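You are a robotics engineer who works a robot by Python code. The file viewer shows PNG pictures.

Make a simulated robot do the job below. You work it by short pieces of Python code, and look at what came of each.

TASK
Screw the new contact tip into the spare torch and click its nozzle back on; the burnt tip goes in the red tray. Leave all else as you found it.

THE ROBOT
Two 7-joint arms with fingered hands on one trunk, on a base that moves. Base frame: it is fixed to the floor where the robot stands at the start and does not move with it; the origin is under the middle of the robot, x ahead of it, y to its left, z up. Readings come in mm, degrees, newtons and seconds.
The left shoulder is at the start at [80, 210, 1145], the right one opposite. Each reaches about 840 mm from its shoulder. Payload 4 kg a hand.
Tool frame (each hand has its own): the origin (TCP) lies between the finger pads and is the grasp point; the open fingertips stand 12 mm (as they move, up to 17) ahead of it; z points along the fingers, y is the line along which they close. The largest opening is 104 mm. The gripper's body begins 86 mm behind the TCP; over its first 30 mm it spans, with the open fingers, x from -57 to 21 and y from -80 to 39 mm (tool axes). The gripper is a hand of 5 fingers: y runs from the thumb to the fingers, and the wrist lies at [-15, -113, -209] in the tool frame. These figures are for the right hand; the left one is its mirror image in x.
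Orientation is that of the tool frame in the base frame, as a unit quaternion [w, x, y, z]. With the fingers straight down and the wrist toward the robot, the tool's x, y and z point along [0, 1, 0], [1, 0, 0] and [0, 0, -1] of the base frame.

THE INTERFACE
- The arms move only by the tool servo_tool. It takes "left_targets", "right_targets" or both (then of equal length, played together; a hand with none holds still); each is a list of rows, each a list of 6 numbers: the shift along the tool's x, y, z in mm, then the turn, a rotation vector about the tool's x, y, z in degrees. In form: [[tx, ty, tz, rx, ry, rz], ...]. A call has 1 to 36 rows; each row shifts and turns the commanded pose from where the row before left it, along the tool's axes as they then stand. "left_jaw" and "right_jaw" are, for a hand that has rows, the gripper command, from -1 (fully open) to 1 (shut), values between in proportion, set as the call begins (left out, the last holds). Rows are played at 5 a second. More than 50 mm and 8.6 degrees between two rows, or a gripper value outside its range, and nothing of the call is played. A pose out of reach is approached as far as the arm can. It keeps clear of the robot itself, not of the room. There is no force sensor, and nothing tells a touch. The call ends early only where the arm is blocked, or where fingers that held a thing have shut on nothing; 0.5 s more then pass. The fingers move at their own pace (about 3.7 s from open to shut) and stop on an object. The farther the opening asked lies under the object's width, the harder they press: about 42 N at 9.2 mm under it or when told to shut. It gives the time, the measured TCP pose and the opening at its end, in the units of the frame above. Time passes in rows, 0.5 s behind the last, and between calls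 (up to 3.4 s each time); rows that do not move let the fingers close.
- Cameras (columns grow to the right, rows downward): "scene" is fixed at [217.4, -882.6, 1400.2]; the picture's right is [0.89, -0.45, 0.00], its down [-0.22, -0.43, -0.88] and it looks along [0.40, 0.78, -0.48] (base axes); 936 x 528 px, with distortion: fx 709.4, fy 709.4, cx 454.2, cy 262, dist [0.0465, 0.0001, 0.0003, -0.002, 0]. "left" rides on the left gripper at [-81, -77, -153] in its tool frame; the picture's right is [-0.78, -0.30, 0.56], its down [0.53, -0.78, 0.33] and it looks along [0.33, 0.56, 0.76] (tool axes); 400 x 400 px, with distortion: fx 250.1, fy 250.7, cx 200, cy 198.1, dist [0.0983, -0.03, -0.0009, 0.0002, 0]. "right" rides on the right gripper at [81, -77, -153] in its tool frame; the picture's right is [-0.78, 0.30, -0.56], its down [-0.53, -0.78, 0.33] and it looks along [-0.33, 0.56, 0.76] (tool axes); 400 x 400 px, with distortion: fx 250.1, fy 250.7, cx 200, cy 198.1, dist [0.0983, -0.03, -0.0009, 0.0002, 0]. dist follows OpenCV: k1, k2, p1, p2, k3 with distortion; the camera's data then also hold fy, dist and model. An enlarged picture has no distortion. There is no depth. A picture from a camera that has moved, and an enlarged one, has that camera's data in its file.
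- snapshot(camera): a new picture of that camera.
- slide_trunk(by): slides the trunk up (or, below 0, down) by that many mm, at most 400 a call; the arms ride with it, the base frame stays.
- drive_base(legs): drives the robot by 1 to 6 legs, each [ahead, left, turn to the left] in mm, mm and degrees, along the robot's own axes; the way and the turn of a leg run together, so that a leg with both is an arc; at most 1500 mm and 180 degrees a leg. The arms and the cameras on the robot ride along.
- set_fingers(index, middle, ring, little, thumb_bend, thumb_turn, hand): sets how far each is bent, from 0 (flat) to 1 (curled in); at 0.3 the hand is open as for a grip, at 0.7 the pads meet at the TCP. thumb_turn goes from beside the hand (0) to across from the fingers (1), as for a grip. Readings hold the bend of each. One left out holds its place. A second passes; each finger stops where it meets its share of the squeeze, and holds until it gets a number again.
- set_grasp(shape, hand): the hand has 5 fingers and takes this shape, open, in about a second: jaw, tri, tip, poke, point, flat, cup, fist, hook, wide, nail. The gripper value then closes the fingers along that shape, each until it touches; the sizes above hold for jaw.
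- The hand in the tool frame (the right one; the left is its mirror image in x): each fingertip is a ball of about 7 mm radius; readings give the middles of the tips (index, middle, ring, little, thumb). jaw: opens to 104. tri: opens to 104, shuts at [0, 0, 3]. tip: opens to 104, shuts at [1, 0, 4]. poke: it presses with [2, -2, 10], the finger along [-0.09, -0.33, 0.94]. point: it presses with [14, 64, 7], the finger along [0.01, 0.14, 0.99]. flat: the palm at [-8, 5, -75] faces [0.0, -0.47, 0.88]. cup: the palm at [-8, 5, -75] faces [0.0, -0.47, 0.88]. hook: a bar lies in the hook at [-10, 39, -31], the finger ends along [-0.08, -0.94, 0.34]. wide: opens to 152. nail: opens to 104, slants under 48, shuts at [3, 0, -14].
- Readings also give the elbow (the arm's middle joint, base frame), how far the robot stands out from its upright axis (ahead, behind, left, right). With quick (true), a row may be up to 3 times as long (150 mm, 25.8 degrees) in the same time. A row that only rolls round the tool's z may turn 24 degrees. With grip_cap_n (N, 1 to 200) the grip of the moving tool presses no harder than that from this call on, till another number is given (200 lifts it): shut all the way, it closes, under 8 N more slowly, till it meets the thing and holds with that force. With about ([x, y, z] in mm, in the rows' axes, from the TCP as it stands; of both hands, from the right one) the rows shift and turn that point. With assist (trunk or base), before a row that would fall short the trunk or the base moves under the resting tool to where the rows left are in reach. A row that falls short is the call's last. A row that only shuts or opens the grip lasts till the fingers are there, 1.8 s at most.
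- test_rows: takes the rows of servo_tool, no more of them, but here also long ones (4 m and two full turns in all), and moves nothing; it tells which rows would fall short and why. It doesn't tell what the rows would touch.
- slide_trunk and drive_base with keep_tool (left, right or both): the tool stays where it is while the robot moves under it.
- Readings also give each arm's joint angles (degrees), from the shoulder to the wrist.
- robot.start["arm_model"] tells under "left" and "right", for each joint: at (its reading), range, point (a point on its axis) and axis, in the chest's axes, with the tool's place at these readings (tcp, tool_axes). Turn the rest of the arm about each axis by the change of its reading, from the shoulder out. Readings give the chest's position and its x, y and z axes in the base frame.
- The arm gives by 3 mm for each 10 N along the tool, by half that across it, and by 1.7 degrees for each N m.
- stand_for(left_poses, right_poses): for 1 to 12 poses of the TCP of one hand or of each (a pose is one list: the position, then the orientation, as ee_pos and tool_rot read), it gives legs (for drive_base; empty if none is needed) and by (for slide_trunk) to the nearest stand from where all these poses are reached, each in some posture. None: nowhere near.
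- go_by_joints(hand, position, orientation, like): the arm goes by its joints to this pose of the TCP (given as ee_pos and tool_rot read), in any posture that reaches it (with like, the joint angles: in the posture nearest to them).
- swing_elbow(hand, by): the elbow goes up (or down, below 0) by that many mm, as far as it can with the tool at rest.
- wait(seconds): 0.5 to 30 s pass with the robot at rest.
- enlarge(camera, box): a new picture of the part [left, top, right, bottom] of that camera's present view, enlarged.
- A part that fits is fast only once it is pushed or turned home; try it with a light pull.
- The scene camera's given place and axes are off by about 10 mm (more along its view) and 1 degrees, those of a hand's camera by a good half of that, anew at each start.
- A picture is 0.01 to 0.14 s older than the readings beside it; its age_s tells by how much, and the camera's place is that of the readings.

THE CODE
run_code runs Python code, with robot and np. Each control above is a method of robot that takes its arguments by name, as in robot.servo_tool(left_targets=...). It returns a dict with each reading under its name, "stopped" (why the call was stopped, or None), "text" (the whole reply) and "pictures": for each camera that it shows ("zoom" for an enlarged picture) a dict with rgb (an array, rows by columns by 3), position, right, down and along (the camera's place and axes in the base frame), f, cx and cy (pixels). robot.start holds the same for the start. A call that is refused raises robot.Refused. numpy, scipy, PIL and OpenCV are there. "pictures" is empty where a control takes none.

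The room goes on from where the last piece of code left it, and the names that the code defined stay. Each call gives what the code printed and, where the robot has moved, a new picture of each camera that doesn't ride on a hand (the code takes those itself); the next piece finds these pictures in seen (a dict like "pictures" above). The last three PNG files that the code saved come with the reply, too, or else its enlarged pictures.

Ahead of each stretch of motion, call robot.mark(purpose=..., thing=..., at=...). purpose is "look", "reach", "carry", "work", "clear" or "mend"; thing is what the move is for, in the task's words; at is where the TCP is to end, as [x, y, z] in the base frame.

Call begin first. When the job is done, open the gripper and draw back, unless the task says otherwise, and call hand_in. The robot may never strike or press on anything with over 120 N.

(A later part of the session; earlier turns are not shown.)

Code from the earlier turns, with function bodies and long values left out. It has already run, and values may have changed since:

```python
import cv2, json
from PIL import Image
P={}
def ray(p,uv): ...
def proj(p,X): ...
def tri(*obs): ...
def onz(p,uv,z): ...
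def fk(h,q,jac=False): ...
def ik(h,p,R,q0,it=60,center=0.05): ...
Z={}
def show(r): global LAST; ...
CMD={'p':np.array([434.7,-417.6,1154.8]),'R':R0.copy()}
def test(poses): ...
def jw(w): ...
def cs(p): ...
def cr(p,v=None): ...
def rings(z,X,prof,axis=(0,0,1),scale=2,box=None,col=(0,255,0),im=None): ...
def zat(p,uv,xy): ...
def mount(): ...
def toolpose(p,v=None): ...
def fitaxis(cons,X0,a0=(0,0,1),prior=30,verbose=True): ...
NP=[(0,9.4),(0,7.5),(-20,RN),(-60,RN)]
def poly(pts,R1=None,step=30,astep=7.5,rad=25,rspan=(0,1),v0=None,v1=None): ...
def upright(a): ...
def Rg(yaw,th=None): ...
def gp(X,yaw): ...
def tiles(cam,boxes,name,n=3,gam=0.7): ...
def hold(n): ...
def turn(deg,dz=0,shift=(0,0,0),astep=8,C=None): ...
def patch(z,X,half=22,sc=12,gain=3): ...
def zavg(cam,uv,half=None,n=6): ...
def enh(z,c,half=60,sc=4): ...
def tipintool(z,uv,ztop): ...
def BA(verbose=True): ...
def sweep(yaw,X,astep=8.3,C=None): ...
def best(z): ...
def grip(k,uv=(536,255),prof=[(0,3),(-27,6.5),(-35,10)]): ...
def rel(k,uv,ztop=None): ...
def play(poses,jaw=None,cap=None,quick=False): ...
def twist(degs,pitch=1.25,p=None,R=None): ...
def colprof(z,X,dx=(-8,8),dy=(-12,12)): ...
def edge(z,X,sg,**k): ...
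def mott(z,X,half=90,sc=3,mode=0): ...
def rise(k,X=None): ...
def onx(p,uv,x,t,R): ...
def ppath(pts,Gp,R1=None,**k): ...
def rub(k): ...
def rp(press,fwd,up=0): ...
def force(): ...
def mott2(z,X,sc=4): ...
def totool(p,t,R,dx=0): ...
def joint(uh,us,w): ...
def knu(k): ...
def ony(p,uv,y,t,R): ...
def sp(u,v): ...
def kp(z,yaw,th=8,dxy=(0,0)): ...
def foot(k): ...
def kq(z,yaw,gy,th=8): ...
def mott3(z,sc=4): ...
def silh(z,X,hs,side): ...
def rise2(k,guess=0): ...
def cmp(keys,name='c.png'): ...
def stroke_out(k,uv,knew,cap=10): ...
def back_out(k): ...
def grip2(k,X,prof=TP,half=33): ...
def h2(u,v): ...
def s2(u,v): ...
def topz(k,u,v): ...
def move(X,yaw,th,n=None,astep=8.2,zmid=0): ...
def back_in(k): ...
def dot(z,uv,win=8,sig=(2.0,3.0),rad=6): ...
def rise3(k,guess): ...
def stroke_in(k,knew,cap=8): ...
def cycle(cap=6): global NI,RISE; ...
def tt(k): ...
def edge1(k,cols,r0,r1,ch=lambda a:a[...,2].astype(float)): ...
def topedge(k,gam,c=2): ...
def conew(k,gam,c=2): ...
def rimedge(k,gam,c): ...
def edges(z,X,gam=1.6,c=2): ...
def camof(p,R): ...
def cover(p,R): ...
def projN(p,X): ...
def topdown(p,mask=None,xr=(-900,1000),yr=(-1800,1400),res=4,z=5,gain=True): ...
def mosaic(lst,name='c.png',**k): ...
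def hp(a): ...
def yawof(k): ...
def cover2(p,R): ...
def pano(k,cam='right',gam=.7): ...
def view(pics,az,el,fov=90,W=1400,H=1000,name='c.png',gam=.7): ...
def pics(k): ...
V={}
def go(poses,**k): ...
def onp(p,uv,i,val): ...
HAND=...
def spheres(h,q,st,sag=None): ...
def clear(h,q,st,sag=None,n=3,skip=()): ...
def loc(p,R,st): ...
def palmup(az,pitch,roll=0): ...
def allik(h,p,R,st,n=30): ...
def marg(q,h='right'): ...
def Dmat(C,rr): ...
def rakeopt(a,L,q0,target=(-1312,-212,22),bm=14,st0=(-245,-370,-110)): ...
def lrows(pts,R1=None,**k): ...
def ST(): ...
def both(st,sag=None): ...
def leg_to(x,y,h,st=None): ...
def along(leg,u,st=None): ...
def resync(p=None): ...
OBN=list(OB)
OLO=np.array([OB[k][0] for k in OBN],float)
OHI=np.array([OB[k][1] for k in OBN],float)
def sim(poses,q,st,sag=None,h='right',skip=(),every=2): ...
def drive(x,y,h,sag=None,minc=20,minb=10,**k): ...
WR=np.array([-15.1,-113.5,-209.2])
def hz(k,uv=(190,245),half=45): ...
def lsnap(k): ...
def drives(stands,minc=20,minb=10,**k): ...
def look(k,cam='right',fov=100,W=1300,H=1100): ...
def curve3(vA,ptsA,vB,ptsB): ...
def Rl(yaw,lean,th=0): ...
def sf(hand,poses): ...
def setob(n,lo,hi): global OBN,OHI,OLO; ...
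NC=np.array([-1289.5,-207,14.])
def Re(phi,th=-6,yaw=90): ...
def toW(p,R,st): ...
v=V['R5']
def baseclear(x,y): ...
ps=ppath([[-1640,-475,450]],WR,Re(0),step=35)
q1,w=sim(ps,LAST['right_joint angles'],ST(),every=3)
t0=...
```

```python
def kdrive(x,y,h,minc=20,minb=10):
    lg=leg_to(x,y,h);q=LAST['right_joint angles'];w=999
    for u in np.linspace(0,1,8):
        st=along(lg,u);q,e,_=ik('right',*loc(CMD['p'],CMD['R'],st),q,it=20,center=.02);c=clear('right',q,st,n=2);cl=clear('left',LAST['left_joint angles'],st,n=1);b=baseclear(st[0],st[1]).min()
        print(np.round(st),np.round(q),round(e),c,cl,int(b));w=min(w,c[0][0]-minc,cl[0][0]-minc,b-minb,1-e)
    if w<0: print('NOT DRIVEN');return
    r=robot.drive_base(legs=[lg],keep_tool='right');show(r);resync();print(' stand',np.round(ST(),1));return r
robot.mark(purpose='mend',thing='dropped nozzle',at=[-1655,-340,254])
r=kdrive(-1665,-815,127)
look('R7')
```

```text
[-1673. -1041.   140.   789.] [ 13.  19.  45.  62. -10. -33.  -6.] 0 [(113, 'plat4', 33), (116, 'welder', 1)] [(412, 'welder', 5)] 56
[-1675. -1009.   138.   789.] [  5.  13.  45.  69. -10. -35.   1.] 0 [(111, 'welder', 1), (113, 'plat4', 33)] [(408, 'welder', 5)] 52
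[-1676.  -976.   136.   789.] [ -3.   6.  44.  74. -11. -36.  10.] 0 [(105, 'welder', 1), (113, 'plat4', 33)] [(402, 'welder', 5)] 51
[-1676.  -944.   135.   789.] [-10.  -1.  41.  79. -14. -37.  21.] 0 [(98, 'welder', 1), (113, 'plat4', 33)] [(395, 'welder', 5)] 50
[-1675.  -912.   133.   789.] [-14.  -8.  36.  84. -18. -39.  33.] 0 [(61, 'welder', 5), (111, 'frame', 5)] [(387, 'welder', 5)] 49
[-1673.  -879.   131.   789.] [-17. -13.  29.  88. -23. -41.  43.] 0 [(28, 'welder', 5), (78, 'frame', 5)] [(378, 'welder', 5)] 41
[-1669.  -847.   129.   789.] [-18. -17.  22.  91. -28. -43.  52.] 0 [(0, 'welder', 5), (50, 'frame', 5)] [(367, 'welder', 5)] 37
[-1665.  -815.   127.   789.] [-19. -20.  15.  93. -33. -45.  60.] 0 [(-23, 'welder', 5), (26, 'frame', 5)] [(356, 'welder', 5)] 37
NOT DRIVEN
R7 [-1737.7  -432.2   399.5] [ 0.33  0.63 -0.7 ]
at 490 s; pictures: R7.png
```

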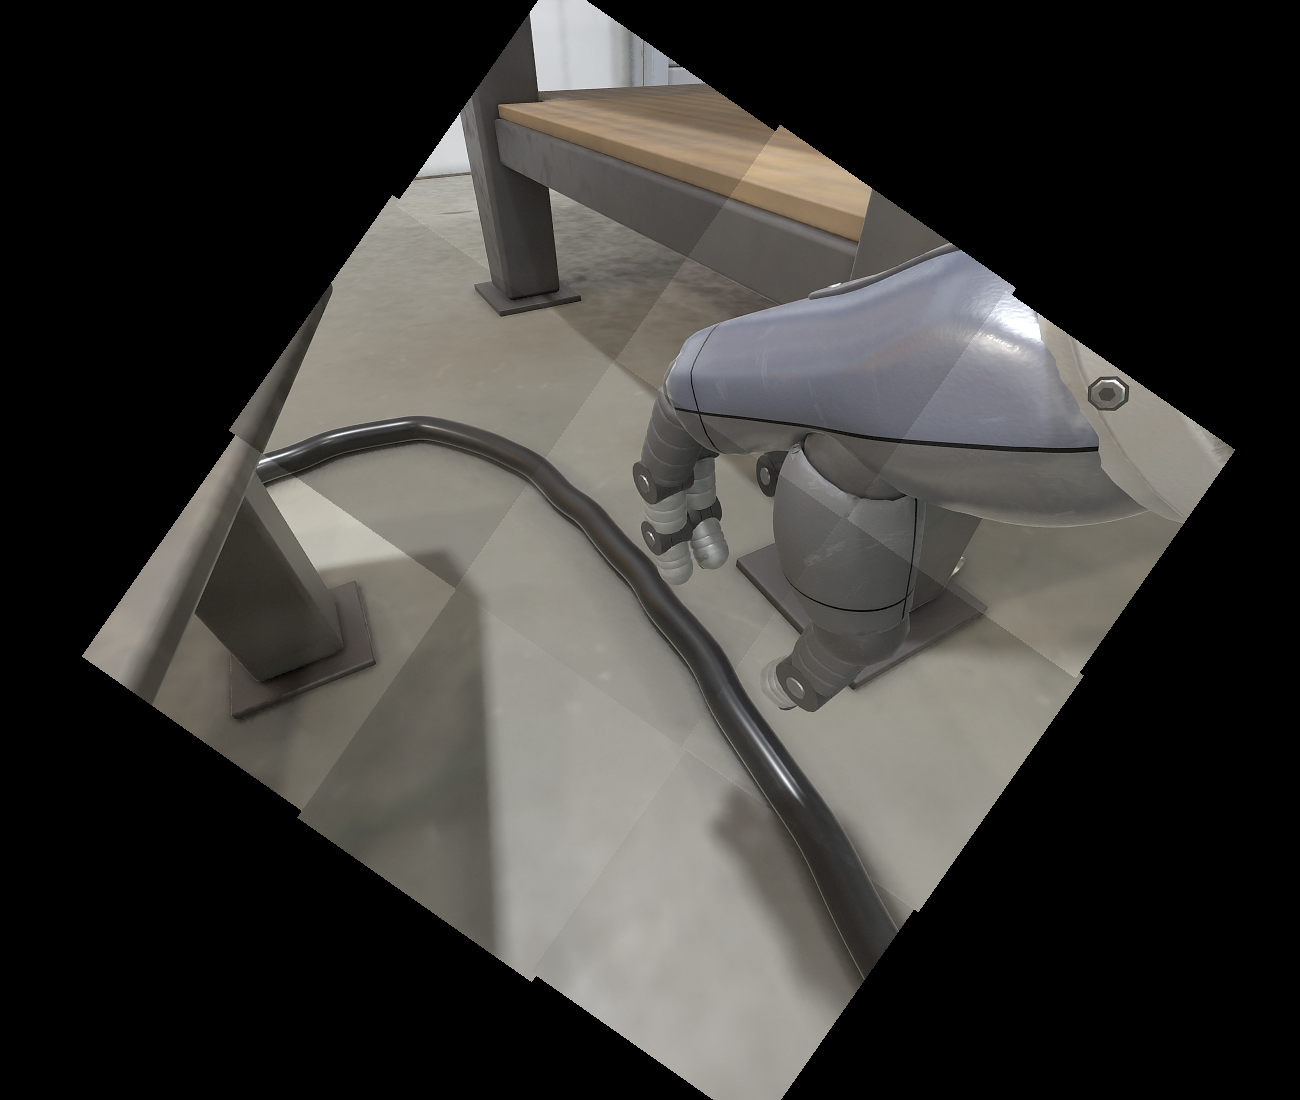

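```python
def swing_sim(q,st,dz):
    q=np.array(q,float);p,R=loc(CMD['p'],CMD['R'],st);z0=fk('right',q)[2][3][2]
    for i in range(300):
        J=fk('right',q,True)[3];n=np.linalg.svd(J)[2][-1]
        if (fk('right',q+n*.1)[2][3][2]-fk('right',q)[2][3][2])*dz<0:n=-n
        q,e,pts=ik('right',p,R,q+n*1.5,it=3,center=0)
        if abs(pts[3][2]-z0)>abs(dz):break
    return q
for dz in (40,80):
    q=swing_sim(LAST['right_joint angles'],ST(),dz);print('swing',dz,np.round(q))
    lg=leg_to(-1665,-815,127)
    for u in np.linspace(0,1,5):
        st=along(lg,u);q,e,_=ik('right',*loc(CMD['p'],CMD['R'],st),q,it=20,center=.02);print(np.round(st),np.round(q),np.round(spheres('right',q,st)[0][5]),clear('right',q,st,n=2))
    c=dict(CMD)
    ps=poly([[-1560,-365,230],[-1420,-365,200]]);q,w=sim(ps,q,st,every=3);CMD['p'],CMD['R']=ps[-1]
    st=(st[0],st[1],st[2],630);CMD['p']=CMD['p']-[0,0,160]
    ps=poly([[-1288,-365,45],[-1288,-207,45],NC]);q,w=sim(ps,q,st,every=3,skip=('floor','farfoot'));CMD.update(c)
```

```text
swing 40 [ -2.  35.  87.  62. -12. -30. -37.]
[-1673. -1041.   140.   789.] [ -2.  35.  86.  62. -12. -30. -37.] [-1744.  -742.   542.] [(113, 'plat4', 33), (116, 'welder', 1)]
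[-1676.  -984.   137.   789.] [-24.  28.  96.  73.  -8. -32. -31.] [-1732.  -751.   527.] [(107, 'welder', 1), (113, 'plat4', 33)]
[-1676.  -928.   134.   789.] [-50.  27. 114.  82.  -7. -31. -27.] [-1721.  -755.   527.] [(95, 'welder', 1), (113, 'plat4', 33)]
[-1672.  -871.   130.   789.] [-69.  33. 130.  88.  -5. -28. -31.] [-1722.  -749.   545.] [(80, 'welder', 1), (113, 'plat4', 33)]
[-1665.  -815.   127.   789.] [-82.  40. 140.  93.  -2. -23. -35.] [-1719.  -739.   571.] [(62, 'welder', 1), (112, 'frame', 1)]
[-1644.  -343.   252.] [-84.  39. 142.  93.   1. -24. -36.] 0 [(62, 'welder', 1), (112, 'frame', 1), (119, 'plat4', 33)]
[-1580.  -360.   235.] [-54.  45. 147.  94.  35. -39. -93.] 44 [(62, 'welder', 1), (87, 'farleg', 16), (112, 'frame', 1)]
[-1497.  -365.   217.] [ -14.   44.  147.   88.   25.  -62. -116.] 26 [(41, 'farleg', 17), (62, 'welder', 10), (71, 'frame', 10)]
[-1432.  -365.   202.] [  -8.   33.  140.   81.   25.  -64. -111.] 0 [(12, 'frame', 10), (45, 'welder', 10), (48, 'farleg', 20)]
[-1420.  -365.   200.] [  -7.   31.  137.   79.   25.  -64. -110.] 0 [(2, 'frame', 10), (47, 'welder', 10), (48, 'farleg', 20)]
[-1408.  -365.    40.] [  -5.   28.  134.   78.   26.  -64. -108.] 0 [(-7, 'frame', 10), (46, 'deck', 10), (48, 'farleg', 20)]
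[-1339.  -365.    43.] [ 11.  15. 109.  70.  32. -64. -98.] 0 [(-26, 'frame', 10), (41, 'deck', 10), (49, 'farleg', 19)]
[-1288.  -322.    45.] [ 47.  21.  76.  58.  25. -62. -98.] 0 [(8, 'frame', 8), (32, 'farleg', 18), (61, 'deck', 10)]
[-1288.  -237.    45.] [ 52.  32.  71.  45.  17. -53. -95.] 0 [(24, 'farleg', 18), (53, 'rail2', 12), (62, 'welder', 1)]
[-1290.  -207.    14.] [  63.   37.   68.   26.   14.  -42. -100.] 0 [(16, 'farleg', 33), (51, 'rail2', 10), (58, 'welder', 3)]
swing 80 [ -0.  46. 104.  62. -10. -28. -59.]
[-1673. -1041.   140.   789.] [ -0.  45. 103.  62. -11. -28. -58.] [-1778.  -709.   582.] [(113, 'plat4', 33), (116, 'welder', 1)]
[-1676.  -984.   137.   789.] [-19.  41. 110.  73.  -4. -30. -57.] [-1783.  -712.   569.] [(107, 'welder', 1), (113, 'plat4', 33)]
[-1676.  -928.   134.   789.] [-38.  40. 121.  82.   1. -30. -56.] [-1779.  -715.   567.] [(95, 'welder', 1), (113, 'plat4', 33)]
[-1672.  -871.   130.   789.] [-56.  42. 132.  88.   5. -28. -57.] [-1772.  -715.   577.] [(80, 'welder', 1), (113, 'plat4', 33)]
[-1665.  -815.   127.   789.] [-72.  46. 141.  93.  11. -24. -59.] [-1758.  -712.   594.] [(62, 'welder', 1), (112, 'frame', 1)]
[-1644.  -343.   252.] [-73.  45. 143.  93.  13. -25. -59.] 0 [(62, 'welder', 1), (112, 'frame', 1), (119, 'plat4', 33)]
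[-1580.  -360.   235.] [-58.  44. 147.  93.  34. -37. -89.] 40 [(62, 'welder', 1), (88, 'farleg', 16), (112, 'frame', 1)]
[-1497.  -365.   217.] [ -19.   43.  147.   88.   27.  -61. -113.] 24 [(43, 'farleg', 17), (62, 'welder', 1), (73, 'frame', 10)]
[-1432.  -365.   202.] [ -12.   31.  140.   81.   27.  -62. -108.] 0 [(12, 'frame', 10), (45, 'welder', 10), (48, 'farleg', 20)]
[-1420.  -365.   200.] [ -11.   29.  137.   79.   27.  -63. -107.] 0 [(2, 'frame', 10), (47, 'welder', 10), (48, 'farleg', 20)]
[-1408.  -365.    40.] [  -9.   27.  135.   78.   28.  -63. -106.] 0 [(-7, 'frame', 10), (46, 'deck', 10), (48, 'farleg', 20)]
[-1339.  -365.    43.] [  6.  12. 109.  70.  35. -62. -95.] 0 [(-26, 'frame', 10), (41, 'deck', 10), (49, 'farleg', 19)]
[-1288.  -322.    45.] [ 48.  21.  74.  58.  26. -62. -97.] 0 [(7, 'frame', 8), (32, 'farleg', 18), (61, 'deck', 10)]
[-1288.  -237.    45.] [ 53.  31.  69.  45.  17. -52. -94.] 0 [(24, 'farleg', 18), (53, 'rail2', 12), (62, 'welder', 1)]
[-1290.  -207.    14.] [  63.   36.   67.   26.   15.  -42. -100.] 0 [(16, 'farleg', 33), (51, 'rail2', 10), (57, 'welder', 3)]
at 490 s; pictures: none, as the robot has not moved
```

```python
setob('frame',[-1358,-970,0],[-760,-545,1200])
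c=dict(CMD);st=ST();q=LAST['right_joint angles']
ps1=ppath([[-1640,-565,440]],WR,Rg(103,25),step=30);q,w=sim(ps1,q,st,every=3)
lg=leg_to(-1668,-820,127)
for u in (.5,1): st=along(lg,u);print('drive',clear('right',q,st))
st=(st[0],st[1],st[2],635);print('low',clear('right',q,st),'elbow',np.round(spheres('right',q,st)[0][5]))
CMD['p'],CMD['R']=toW(*fk('right',q)[:2],st);print(CMD['p']+CMD['R']@WR)
ps=ppath([[-1420,-380,290],[-1272,-372,290]],WR,Rg(90,25));q,w=sim(ps,q,st,every=2);CMD['p'],CMD['R']=ps[-1]
ps=poly([NC+[2,0,35]],Re(0));q,w=sim(ps,q,st,every=1,skip=('floor','farfoot'))
CMD.update(c)
```

```text
[-1657.  -362.   246.] [ 12.  17.  45.  64.  -9. -37.  -6.] 0 [(112, 'plat4', 33), (116, 'welder', 1), (123, 'plat5', 18)]
[-1660.  -493.   210.] [  3.   4.  43.  74.  -2. -57.  -5.] 0 [(116, 'plat3', 33), (116, 'welder', 1), (133, 'plat4', 18)]
[-1658.  -554.   202.] [ -0.  -2.  40.  78.   2. -65.  -3.] 0 [(115, 'welder', 5), (122, 'plat3', 33), (137, 'plat2', 33)]
drive [(96, 'welder', 1), (143, 'frame', 1), (143, 'plat4', 33)]
drive [(42, 'farleg', 16), (65, 'welder', 1), (112, 'frame', 1)]
low [(27, 'floor', 27), (42, 'farleg', 16), (56, 'farfoot', 26)] elbow [-1543.  -660.   336.]
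[-1527.29  -364.08   285.6 ]
[-1530.  -351.    49.] [  1.  -2.  42.  78.   3. -65.  -6.] 0 [(27, 'floor', 27), (33, 'farleg', 16), (47, 'farfoot', 26)]
[-1487.  -358.    50.] [  5.  -2.  47.  78.   5. -65. -16.] 0 [(16, 'farleg', 14), (29, 'floor', 27), (33, 'farfoot', 26)]
[-1429.  -364.    52.] [ 13.   3.  55.  76.   4. -67. -32.] 0 [(18, 'farleg', 18), (31, 'floor', 27), (38, 'farfoot', 25)]
[-1371.  -362.    52.] [ 27.  14.  61.  69.  -3. -68. -50.] 0 [(16, 'farleg', 18), (31, 'floor', 27), (37, 'farfoot', 25)]
[-1318.  -359.    52.] [ 43.  23.  61.  61. -10. -68. -62.] 0 [(15, 'farleg', 18), (31, 'floor', 27), (35, 'farfoot', 25)]
[-1287.  -358.    52.] [ 51.  28.  59.  55. -14. -67. -66.] 0 [(31, 'floor', 27), (34, 'farleg', 18), (35, 'farfoot', 25)]
[-1287.  -346.    52.] [ 51.  28.  60.  54. -12. -65. -67.] 0 [(29, 'farleg', 18), (65, 'welder', 1), (72, 'frame', 7)]
[-1287.  -329.    52.] [ 51.  29.  60.  53.  -9. -63. -69.] 0 [(26, 'farleg', 18), (65, 'welder', 1), (69, 'rail2', 12)]
[-1287.  -308.    51.] [ 52.  30.  61.  52.  -5. -61. -71.] 0 [(25, 'farleg', 18), (59, 'rail2', 12), (65, 'welder', 1)]
[-1287.  -282.    51.] [ 53.  31.  62.  49.  -0. -57. -75.] 0 [(25, 'farleg', 18), (49, 'rail2', 12), (65, 'welder', 1)]
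[-1287.  -256.    50.] [ 54.  32.  62.  45.   5. -54. -80.] 0 [(25, 'farleg', 18), (41, 'rail2', 12), (65, 'welder', 1)]
[-1287.  -235.    50.] [ 55.  33.  63.  42.   9. -51. -84.] 0 [(25, 'farleg', 18), (36, 'rail2', 12), (65, 'welder', 1)]
[-1287.  -218.    49.] [ 57.  35.  63.  38.  13. -48. -88.] 0 [(20, 'farleg', 33), (32, 'rail2', 11), (65, 'welder', 1)]
[-1288.  -207.    49.] [ 58.  35.  64.  35.  15. -47. -92.] 0 [(15, 'farleg', 33), (30, 'rail2', 11), (65, 'welder', 1)]
at 490 s; pictures: none, as the robot has not moved
```

```python
robot.mark(purpose='mend',thing='dropped nozzle',at=[-1545,-375,220])
r=robot.set_grasp(shape='tip',hand='right');show(r)
ps1=ppath([[-1648,-588,455]],WR,Rg(103,25),step=30);q,w=sim(ps1,LAST['right_joint angles'],ST(),every=9)
r=go(ps1,jaw=jw(84),cap=8)
if r and not r['stopped']:
    t0=LAST['time'];r=drives([(-1668,-820,127)]);print(LAST['time']-t0)
look('R8')
```

```text
t 491.0 stopped None pos [-1654.7, -340.1, 254.2] yaw 90.2 z [0.004, 0.104, -0.995] w 94.5
 tips [[-0.1, 54.8, 4.2], [-8.8, -3.5, -44.0], [-24.5, -7.5, -54.6], [-35.6, -8.4, -62.3], [-0.1, -59.0, 1.0]] bend [0.33, 0.91, 0.95, 0.96, 0.34, 0.98]
 q [12.8, 19.0, 45.5, 62.8, -9.7, -33.7, -5.9] elbow [-1664.7, -774.0, 501.4] chest [-1673.0, -1040.9, 789.4]
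[-1658.  -360.   249.] [ 11.  17.  45.  64.  -9. -37.  -6.] 0 [(113, 'plat4', 33), (116, 'welder', 1), (123, 'plat5', 18)]
[-1666.  -577.   217.] [ -4.  -8.  37.  85.   4. -67.   4.] 0 [(87, 'welder', 5), (132, 'plat3', 33), (134, 'frame', 5)]
t 493.1 stopped None pos [-1668.0, -580.5, 216.2] yaw 103.3 z [0.099, -0.413, -0.905] w 88.9
 tips [[0.3, 42.3, 5.4], [-8.4, -2.3, -49.4], [-25.3, -7.5, -58.4], [-36.1, -7.5, -64.6], [-0.5, -41.3, 4.5]] bend [0.39, 0.95, 0.97, 0.98, 0.39, 0.99]
 q [-3.0, -8.2, 34.9, 85.1, 3.7, -66.5, 4.7] elbow [-1557.2, -874.2, 496.8] chest [-1672.8, -1041.3, 789.4]
leg [ 157. -156.  -13.] worst ([(46, 'welder', 5), (69, 'farleg', 16)], [(359, 'welder', 5)], 35) base 34
t 495.3 stopped None pos [-1554.8, -372.5, 217.0] yaw 89.8 z [0.002, -0.425, -0.905] w 82.3
 tips [[-0.7, 49.0, 3.8], [-9.1, -3.5, -46.3], [-25.0, -6.5, -54.5], [-36.4, -7.5, -61.7], [-0.3, -49.9, 2.1]] bend [0.38, 0.93, 0.95, 0.96, 0.37, 0.99]
 q [-2.9, -7.9, 35.0, 84.9, 3.7, -66.6, 4.5] elbow [-1515.1, -680.5, 496.6] chest [-1664.0, -821.2, 789.5]
 stand [-1664.   -821.2   127.    789.5] [-1663.2, -823.1, 127.2]
2.1999999999999886
R8 [-1635.9  -375.6   387.1] [ 0.33  0.18 -0.92]
at 495 s; pictures: scene, R8.png
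```

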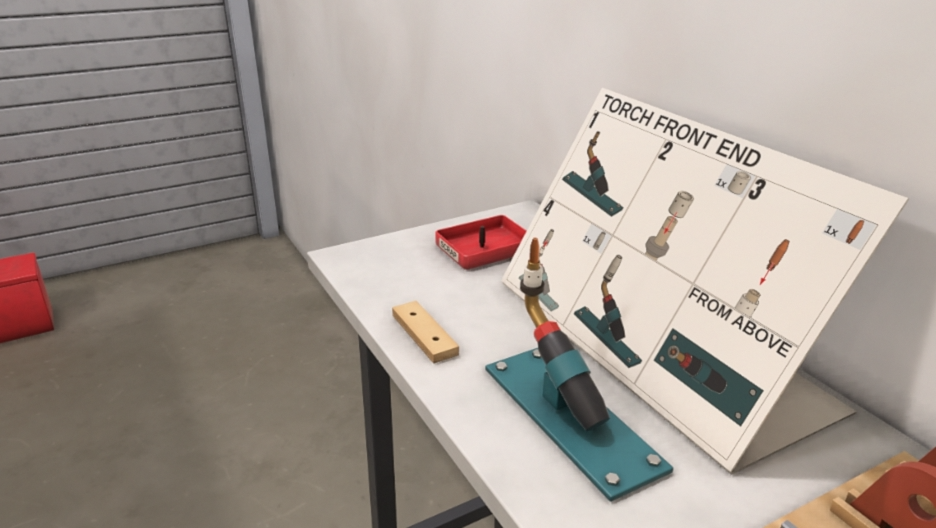

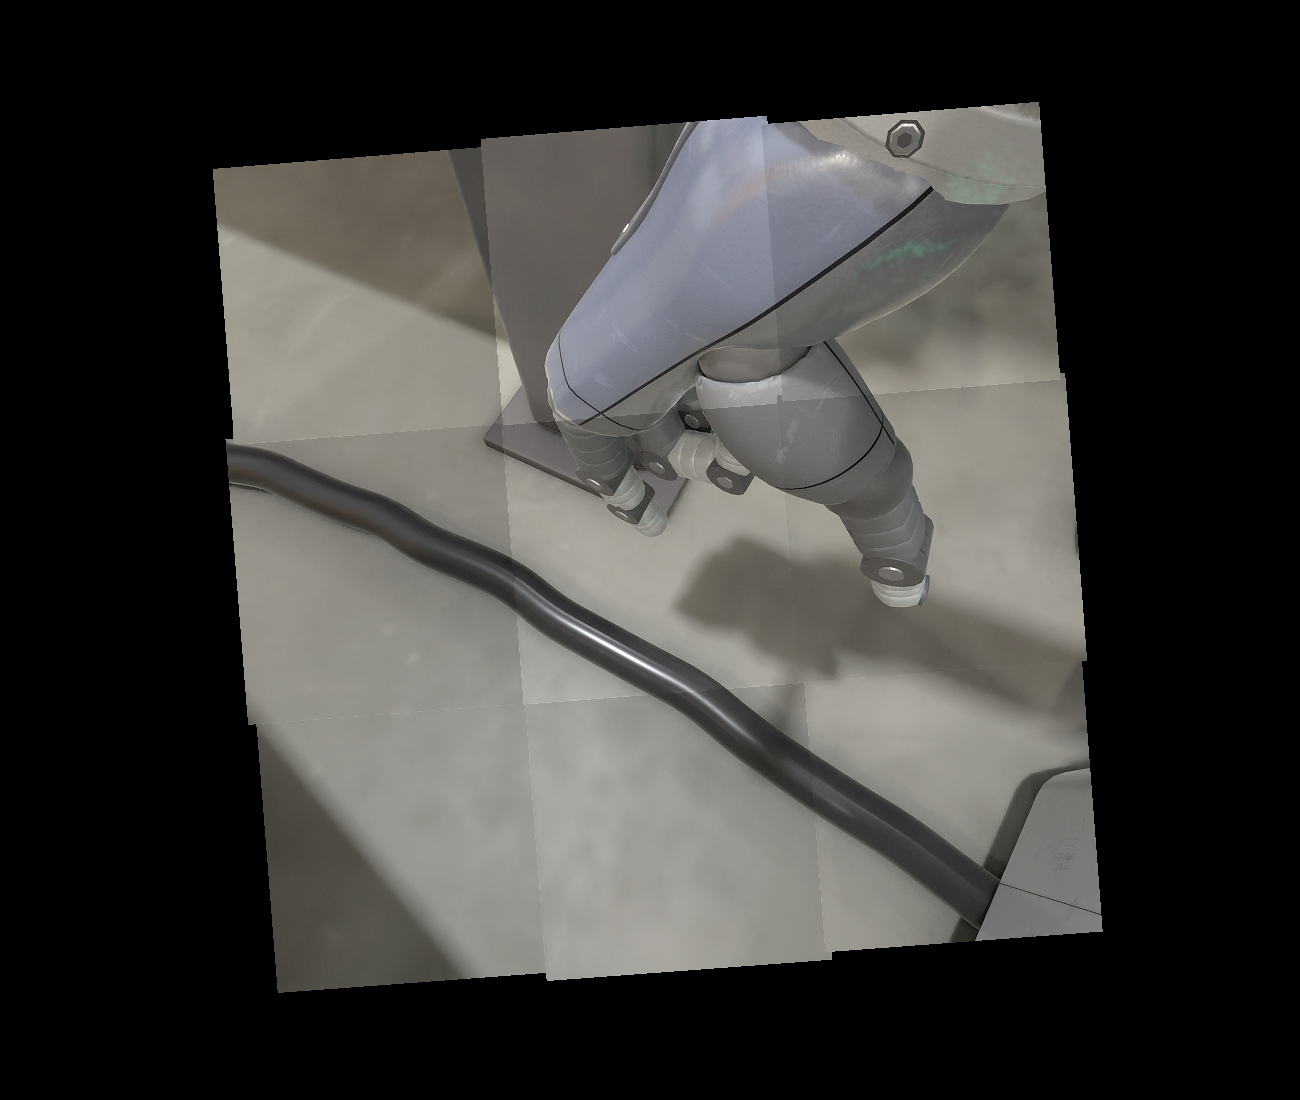

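```python
v=V['R8']
for n,uv,z in [('hose',(620,648),16),('hose',(900,850),16),('foot',(485,436),10),('leg',(535,420),10),('foot',(668,519),5)]: print(n,np.round(onz(v,uv,z)))
HTRI=HAND.copy()
HAND=np.array([r_ for i,r_ in enumerate(HTRI) if i not in (8,9,14,15,16,17,18,19)]+[[6,58,-40,10],[3,58,-18,9],[0,49,4,8],[-9,25,-28,10],[-9,0,-35,10],[0,-50,2,8],[0,-58,-20,11],[0,-58,-50,15]],float)
robot.mark(purpose='mend',thing='dropped nozzle',at=[-1287,-370,65])
r=robot.slide_trunk(by=-152);show(r);resync()
print(CMD['p']+CMD['R']@WR)
ps=ppath([[-1420,-395,302],[-1272,-385,302]],WR,Rg(90,25),step=25);q,w=sim(ps,LAST['right_joint angles'],ST(),every=2);test(ps)
```

```text
hose [-1579.  -317.    16.]
hose [-1607.  -531.    16.]
foot [-1476.  -128.    10.]
leg [-1442.  -156.    10.]
foot [-1469.  -298.     5.]
t 497.7 stopped None pos [-1554.8, -372.5, 65.1] yaw 89.8 z [0.002, -0.425, -0.905] w 82.3
 tips [[-0.7, 49.0, 3.8], [-9.1, -3.5, -46.3], [-25.0, -6.5, -54.5], [-36.4, -7.5, -61.7], [-0.3, -49.9, 2.1]] bend [0.38, 0.93, 0.95, 0.96, 0.37, 0.99]
 q [-3.3, -8.0, 35.3, 85.0, 3.7, -66.7, 4.6] elbow [-1517.9, -682.7, 343.0] chest [-1664.5, -820.7, 638.1]
[-1540.09  -385.99   302.19]
[-1544.  -373.    65.] [ -2.  -8.  37.  84.   4. -66.   2.] 0 [(32, 'floor', 30), (58, 'farleg', 16), (61, 'welder', 1)]
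[-1505.  -376.    64.] [  0.  -8.  42.  84.   7. -67.  -7.] 0 [(32, 'floor', 30), (38, 'farleg', 14), (46, 'farfoot', 30)]
[-1457.  -379.    64.] [  4.  -6.  51.  82.   8. -67. -20.] 0 [(31, 'floor', 30), (33, 'farleg', 17), (42, 'farfoot', 30)]
[-1408.  -379.    64.] [ 11.   2.  61.  78.   5. -69. -36.] 0 [(31, 'floor', 30), (33, 'farleg', 18), (42, 'farfoot', 30)]
[-1360.  -376.    64.] [ 24.  13.  66.  72.  -3. -71. -53.] 0 [(30, 'farleg', 18), (32, 'floor', 30), (39, 'farfoot', 30)]
[-1314.  -372.    64.] [ 39.  22.  65.  65. -10. -70. -63.] 0 [(29, 'farleg', 18), (32, 'floor', 30), (37, 'farfoot', 30)]
[-1287.  -371.    64.] [ 47.  26.  63.  60. -13. -69. -68.] 0 [(32, 'floor', 30), (38, 'farfoot', 30), (42, 'farleg', 18)]
every row is in reach
right fingertips at the last pose, as now bent (base frame): [[-1287.0, -328.0, 39.0], [-1278.0, -354.0, 108.0], [-1262.0, -354.0, 116.0], [-1251.0, -352.0, 123.0], [-1287.0, -417.0, 82.0]]
at 498 s; pictures: scene
```

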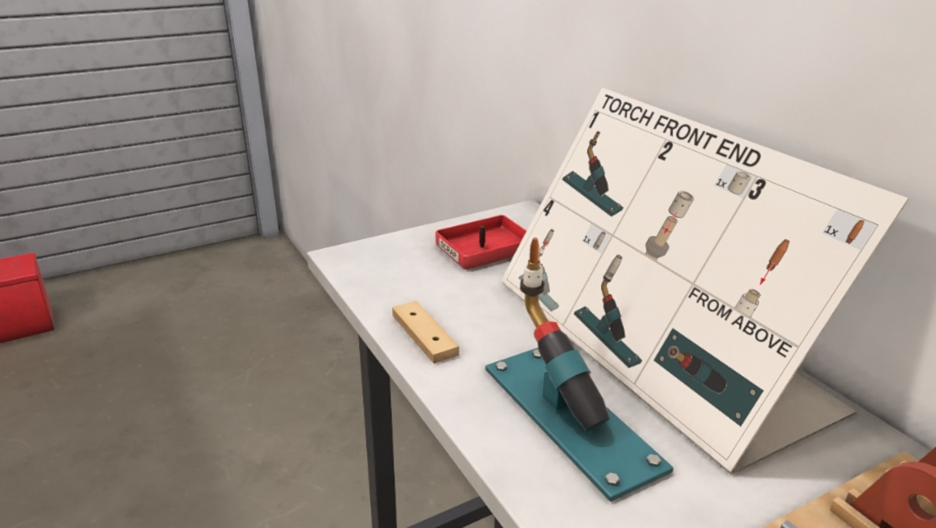

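```python
r=go(ps[:7]);c=clear('right',LAST['right_joint angles'],ST(),n=5);print(c)
q,w=sim(ps[7:],LAST['right_joint angles'],ST(),every=1,skip=('floor','farfoot'))
if not r['stopped'] and w>20:
    r=go(ps[7:]);print(clear('right',LAST['right_joint angles'],ST(),n=5))
look('R9')
```

```text
t 499.7 stopped None pos [-1408.1, -377.3, 63.7] yaw 90.0 z [0.0, -0.425, -0.905] w 82.3
 tips [[-0.7, 49.0, 3.8], [-9.1, -3.5, -46.3], [-25.0, -6.5, -54.5], [-36.4, -7.5, -61.7], [-0.3, -49.9, 2.1]] bend [0.38, 0.93, 0.95, 0.96, 0.37, 0.98]
 q [11.6, 2.1, 59.8, 78.3, 5.2, -69.6, -35.8] elbow [-1559.1, -639.2, 339.2] chest [-1664.4, -820.6, 638.0]
[(31, 'farleg', 18), (33, 'floor', 30), (41, 'farfoot', 30), (61, 'welder', 1), (72, 'frame', 8)]
[-1384.  -377.    64.] [ 17.   7.  64.  75.   2. -70. -45.] 0 [(31, 'farleg', 18), (61, 'welder', 1), (69, 'frame', 8)]
[-1360.  -376.    64.] [ 25.  13.  65.  72.  -3. -71. -52.] 0 [(30, 'farleg', 18), (61, 'welder', 1), (68, 'frame', 8)]
[-1336.  -374.    64.] [ 33.  18.  65.  69.  -6. -70. -59.] 0 [(28, 'farleg', 18), (61, 'welder', 1), (68, 'frame', 8)]
[-1314.  -372.    64.] [ 40.  22.  64.  65.  -9. -70. -63.] 0 [(29, 'farleg', 18), (61, 'welder', 1), (66, 'frame', 7)]
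[-1298.  -371.    64.] [ 44.  25.  63.  62. -11. -70. -66.] 0 [(35, 'farleg', 18), (61, 'welder', 1), (64, 'frame', 7)]
[-1287.  -371.    64.] [ 48.  26.  63.  60. -13. -69. -67.] 0 [(42, 'farleg', 18), (61, 'welder', 1), (63, 'frame', 7)]
t 502.0 stopped None pos [-1288.2, -372.0, 63.2] yaw 89.8 z [0.002, -0.425, -0.905] w 82.3
 tips [[-0.7, 49.0, 3.8], [-9.1, -3.5, -46.3], [-25.0, -6.5, -54.5], [-36.4, -7.5, -61.7], [-0.3, -49.9, 2.1]] bend [0.38, 0.93, 0.95, 0.96, 0.37, 0.98]
 q [47.7, 25.4, 61.3, 60.8, -11.6, -69.7, -66.6] elbow [-1541.0, -513.7, 361.8] chest [-1664.2, -820.5, 638.0]
[(33, 'floor', 30), (39, 'farfoot', 30), (41, 'farleg', 18), (61, 'welder', 1), (62, 'frame', 7)]
R9 [-1369.8  -374.8   233.5] [ 0.34  0.18 -0.92]
at 502 s; pictures: scene, R9.png
```

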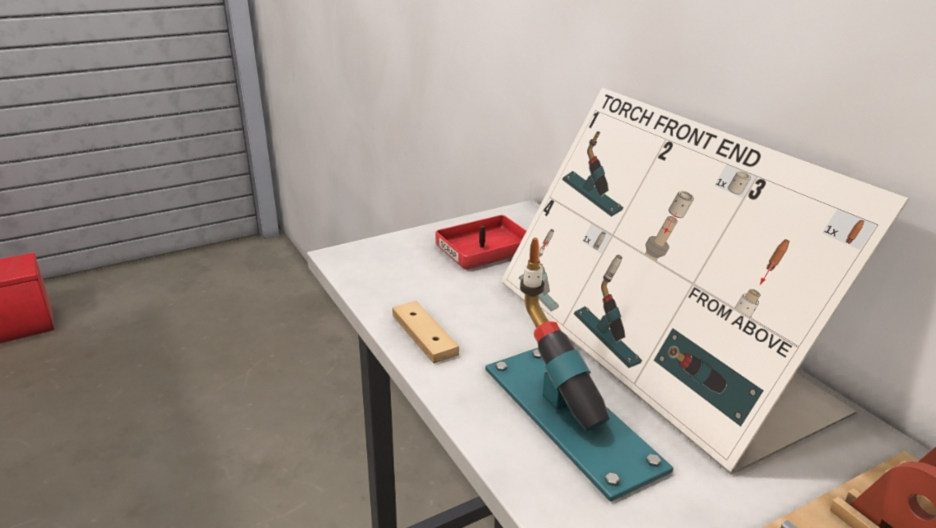

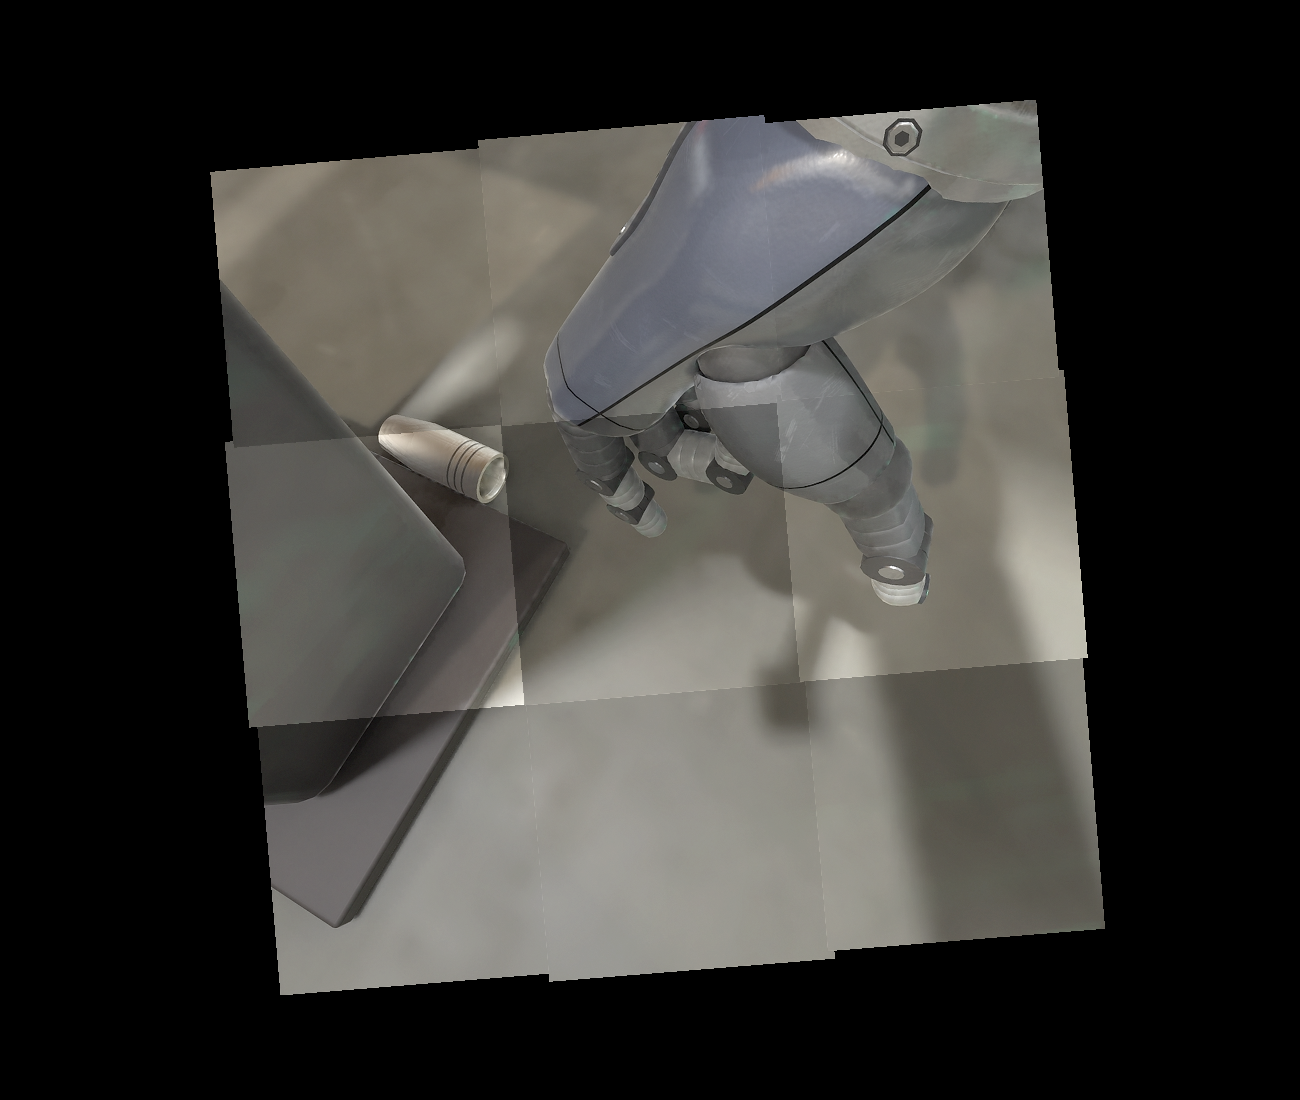

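```python
v=V['R9']
for n,uv,z in [('wide',(492,478),12.6),('narrow',(391,432),12.6),('plate',(566,544),10),('plate',(336,926),10),('plate edge',(385,456),10),('leg',(465,570),10),('leg',(458,595),10),('leg',(335,780),10)]: print(n,np.round(onz(v,uv,z),1))
print(NP)
z=zavg('right',proj(cr(P['R9']),[-1290,-207,12]),40,3);Z['R9','noz']=z
def drawnoz(p,W,ax,name=None,S=2,gam=.7,extra=()):
    "nozzle outline: wide end centre W, axis ax toward the narrow end"
    im=np.array(Image.fromarray(p['rgb']).resize((p['rgb'].shape[1]*S,p['rgb'].shape[0]*S),Image.BICUBIC));im=(255*(im/255.)**gam).astype(np.uint8)
    ax=np.array(ax,float)/np.linalg.norm(ax);e1=np.cross(ax,[.3,.1,.9]);e1/=np.linalg.norm(e1);e2=np.cross(ax,e1)
    for h,r_ in [(0,12.65),(40,12.65),(60,9.4)]:
        for a in np.linspace(0,2*np.pi,48,endpoint=False):
            u=(np.array(proj(p,np.array(W)+ax*h+r_*(e1*np.cos(a)+e2*np.sin(a))))+.5)*S-.5;cv2.circle(im,(int(round(u[0])),int(round(u[1]))),1,(0,255,0),-1)
    for X,r_ in extra:
        u=(np.array(proj(p,X))+.5)*S-.5;cv2.circle(im,(int(round(u[0])),int(round(u[1]))),int(S*p['f']*r_/((np.array(X)-p['position'])@p['along'])),(255,60,60),1)
    if name:Image.fromarray(im).save(name)
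    return im
Wd=onz(v,(492,478),12.6);Nr=onz(v,(391,432),12.6);drawnoz(cr(z),Wd,Nr-Wd,'z.png');print(z['rgb'].shape)
```

```text
wide [-1293.8  -243.8    12.6]
narrow [-1295.6  -183.9    12.6]
plate [-1306.   -292.8    10. ]
plate [-1473.5  -297.4    10. ]
plate edge [-1307.5  -188.     10. ]
leg [-1338.7  -258.7    10. ]
leg [-1350.   -262.9    10. ]
leg [-1435.7  -264.8    10. ]
[(0, 9.4), (0, 7.5), (-20, 12.9), (-60, 12.9)]
(400, 400, 3)
at 502 s; pictures: z.png
```

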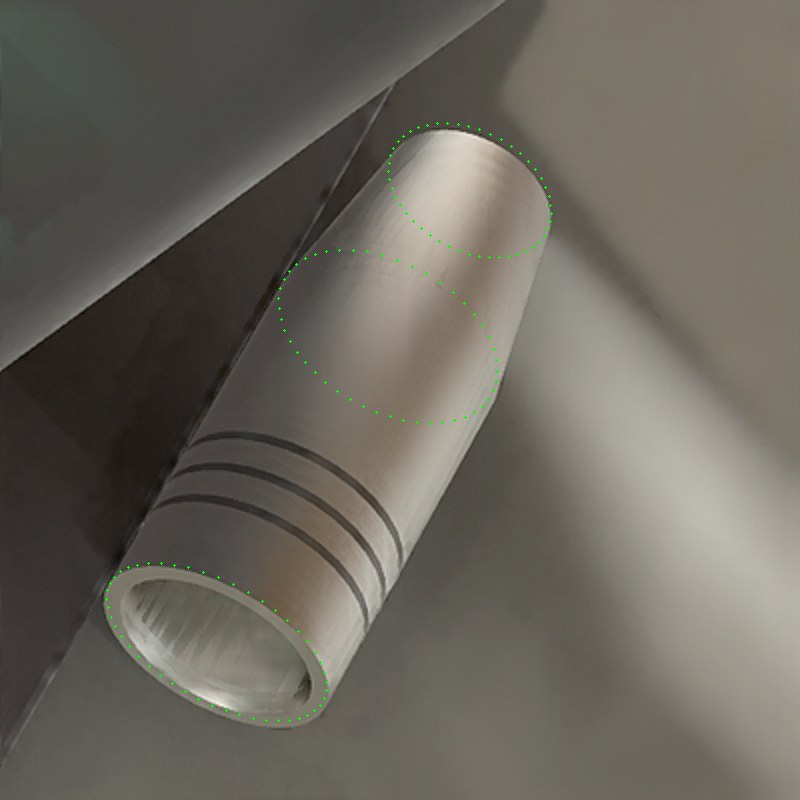

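```python
NC=np.array([-1294.6,-214.7,12.6]);RE=Re(0,-6,91.5)
ps=poly([[-1291,-270,55],NC+[0,0,24]],RE,step=20,astep=5)
q,w=sim(ps,LAST['right_joint angles'],ST(),every=2,skip=('floor','farfoot'))
print([np.round((p+R@[0,49,4])[1:]) for p,R in ps])
robot.mark(purpose='mend',thing='dropped nozzle',at=[float(v) for v in NC])
if w>12: r=go(ps)
z=hz('N1',(190,245),90)
```

```text
[-1287.  -361.    64.] [ 48.  26.  61.  60. -11. -68. -67.] 0 [(36, 'farleg', 18), (61, 'welder', 1), (63, 'frame', 7)]
[-1289.  -329.    60.] [ 49.  27.  62.  57.  -5. -64. -71.] 0 [(24, 'farleg', 18), (61, 'welder', 1), (66, 'rail2', 13)]
[-1290.  -291.    57.] [ 50.  29.  63.  52.   1. -59. -75.] 0 [(22, 'farleg', 18), (51, 'rail2', 13), (61, 'welder', 1)]
[-1292.  -254.    50.] [ 53.  31.  64.  46.   8. -53. -83.] 0 [(20, 'farleg', 18), (43, 'rail2', 12), (61, 'welder', 1)]
[-1294.  -223.    39.] [ 57.  34.  64.  36.  15. -48. -92.] 0 [(18, 'farleg', 18), (43, 'rail2', 11), (61, 'welder', 1)]
[-1295.  -215.    37.] [ 59.  34.  64.  33.  17. -46. -96.] 0 [(17, 'farleg', 18), (43, 'rail2', 11), (61, 'welder', 1)]
[array([-318.,   41.]), array([-303.,   41.]), array([-283.,   43.]), array([-263.,   44.]), array([-243.,   45.]), array([-224.,   45.]), array([-205.,   44.]), array([-187.,   41.]), array([-174.,   39.]), array([-166.,   38.])]
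t 504.4 stopped None pos [-1293.5, -214.5, 36.0] yaw 91.6 z [0.0, 0.108, -0.994] w 82.3
 tips [[-0.7, 49.0, 3.8], [-9.1, -3.5, -46.3], [-25.0, -6.5, -54.5], [-36.4, -7.5, -61.7], [-0.3, -49.9, 2.1]] bend [0.38, 0.93, 0.95, 0.96, 0.37, 0.98]
 q [58.1, 34.4, 65.2, 33.8, 16.9, -46.4, -96.1] elbow [-1502.3, -473.5, 384.7] chest [-1662.6, -820.5, 638.4]
 tcp [-1293.24  -213.81    36.53] cmd [-1294.6  -214.7    36.6]
at 504 s; pictures: scene, N1.png
```

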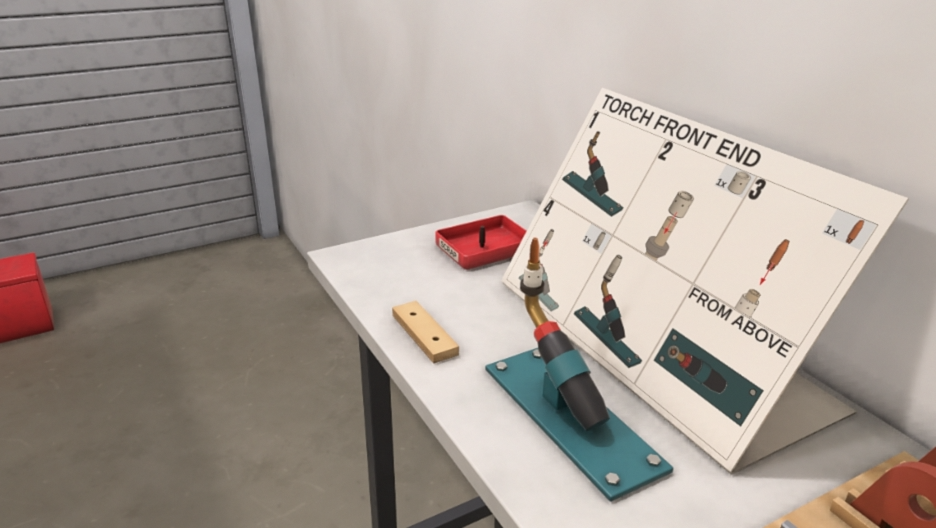

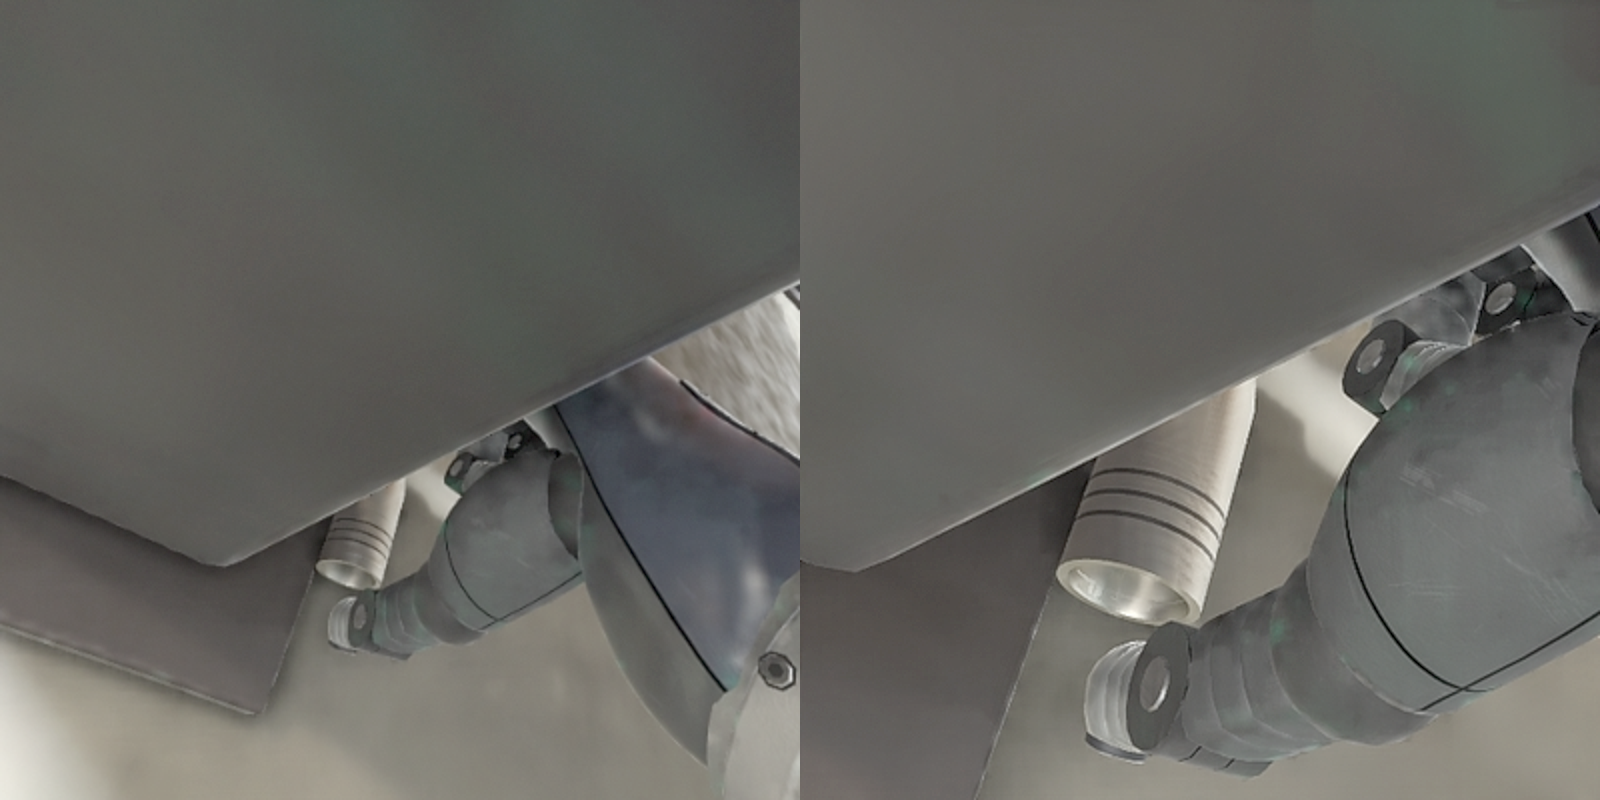

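```python
z1=cr(Z['R9','noz']);z2=cr(Z['N1','grip'])
print(tri((z1,(107.8,323.2)),(z2,(164.7,295.3))));print(onz(z1,(107.8,323.2),12.65),onz(z2,(164.7,295.3),12.65))
t,R=toolpose(Z['N1','grip']);Wd=onz(z2,(164.7,295.3),12.65);print('tool',t,'wide in tool',R.T@(Wd-t))
# size check
for zz,a,b in [(z1,(52.3,299),(163.8,347.5)),(z2,(128.3,285),(201,305.5))]:
    o,d1=ray(zz,a);o,d2=ray(zz,b);print('width',np.linalg.norm(d1-d2)*np.linalg.norm(Wd-o))
tips=np.array(LAST['right_fingertips'])
drawnoz(z2,Wd,[-.027,1,0],'z.png',extra=[(t+R@tips[4],7),(t+R@tips[0],7)])
print(t+R@tips[4],t+R@tips[0])
```

```text
(array([-1292.09,  -242.44,    12.12]), [1.52, 1.52])
[-1293.55  -244.02    12.65] [-1290.96  -241.51    12.65]
tool [-1292.98  -213.13    37.05] wide in tool [ -1.21 -30.85  21.26]
width 25.45474397222953
width 26.416103099571792
[-1291.35  -262.5     29.68] [-1293.59  -164.      38.47]
at 504 s; pictures: z.png
```

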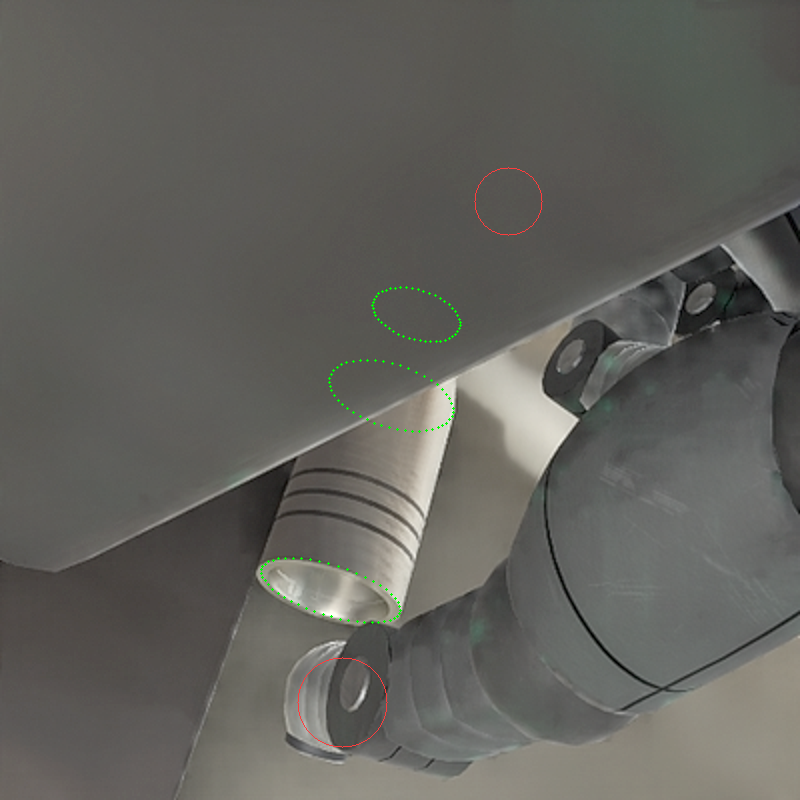

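```python
RE=Re(0,-3,91.5)
robot.mark(purpose='mend',thing='dropped nozzle',at=[-1294.6,-214.7,15])
r=go(poly([[-1294.6,-214.7,15.2]],RE,step=7),jaw=jw(76),cap=8)
z=hz('N2',(180,275),60);z2=cr(z);t,R=toolpose(z);tips=np.array(LAST['right_fingertips']);print(t+R@tips[4],t+R@tips[0])
```

```text
t 505.8 stopped None pos [-1294.1, -215.3, 14.1] yaw 91.5 z [-0.003, 0.052, -0.999] w 75.2
 tips [[-0.4, 44.9, 4.5], [-9.1, -3.5, -46.3], [-25.0, -6.5, -54.5], [-36.4, -7.5, -61.7], [-0.4, -46.5, 3.4]] bend [0.4, 0.93, 0.95, 0.96, 0.42, 1.0]
 q [64.2, 36.8, 62.7, 23.9, 12.3, -40.9, -95.8] elbow [-1482.4, -470.3, 390.9] chest [-1662.6, -820.5, 638.4]
 tcp [-1294.05  -214.38    14.22] cmd [-1294.6  -214.7    15.2]
[-1292.31  -259.68     8.5 ] [-1294.85  -168.39    12.22]
at 506 s; pictures: scene, N2.png
```

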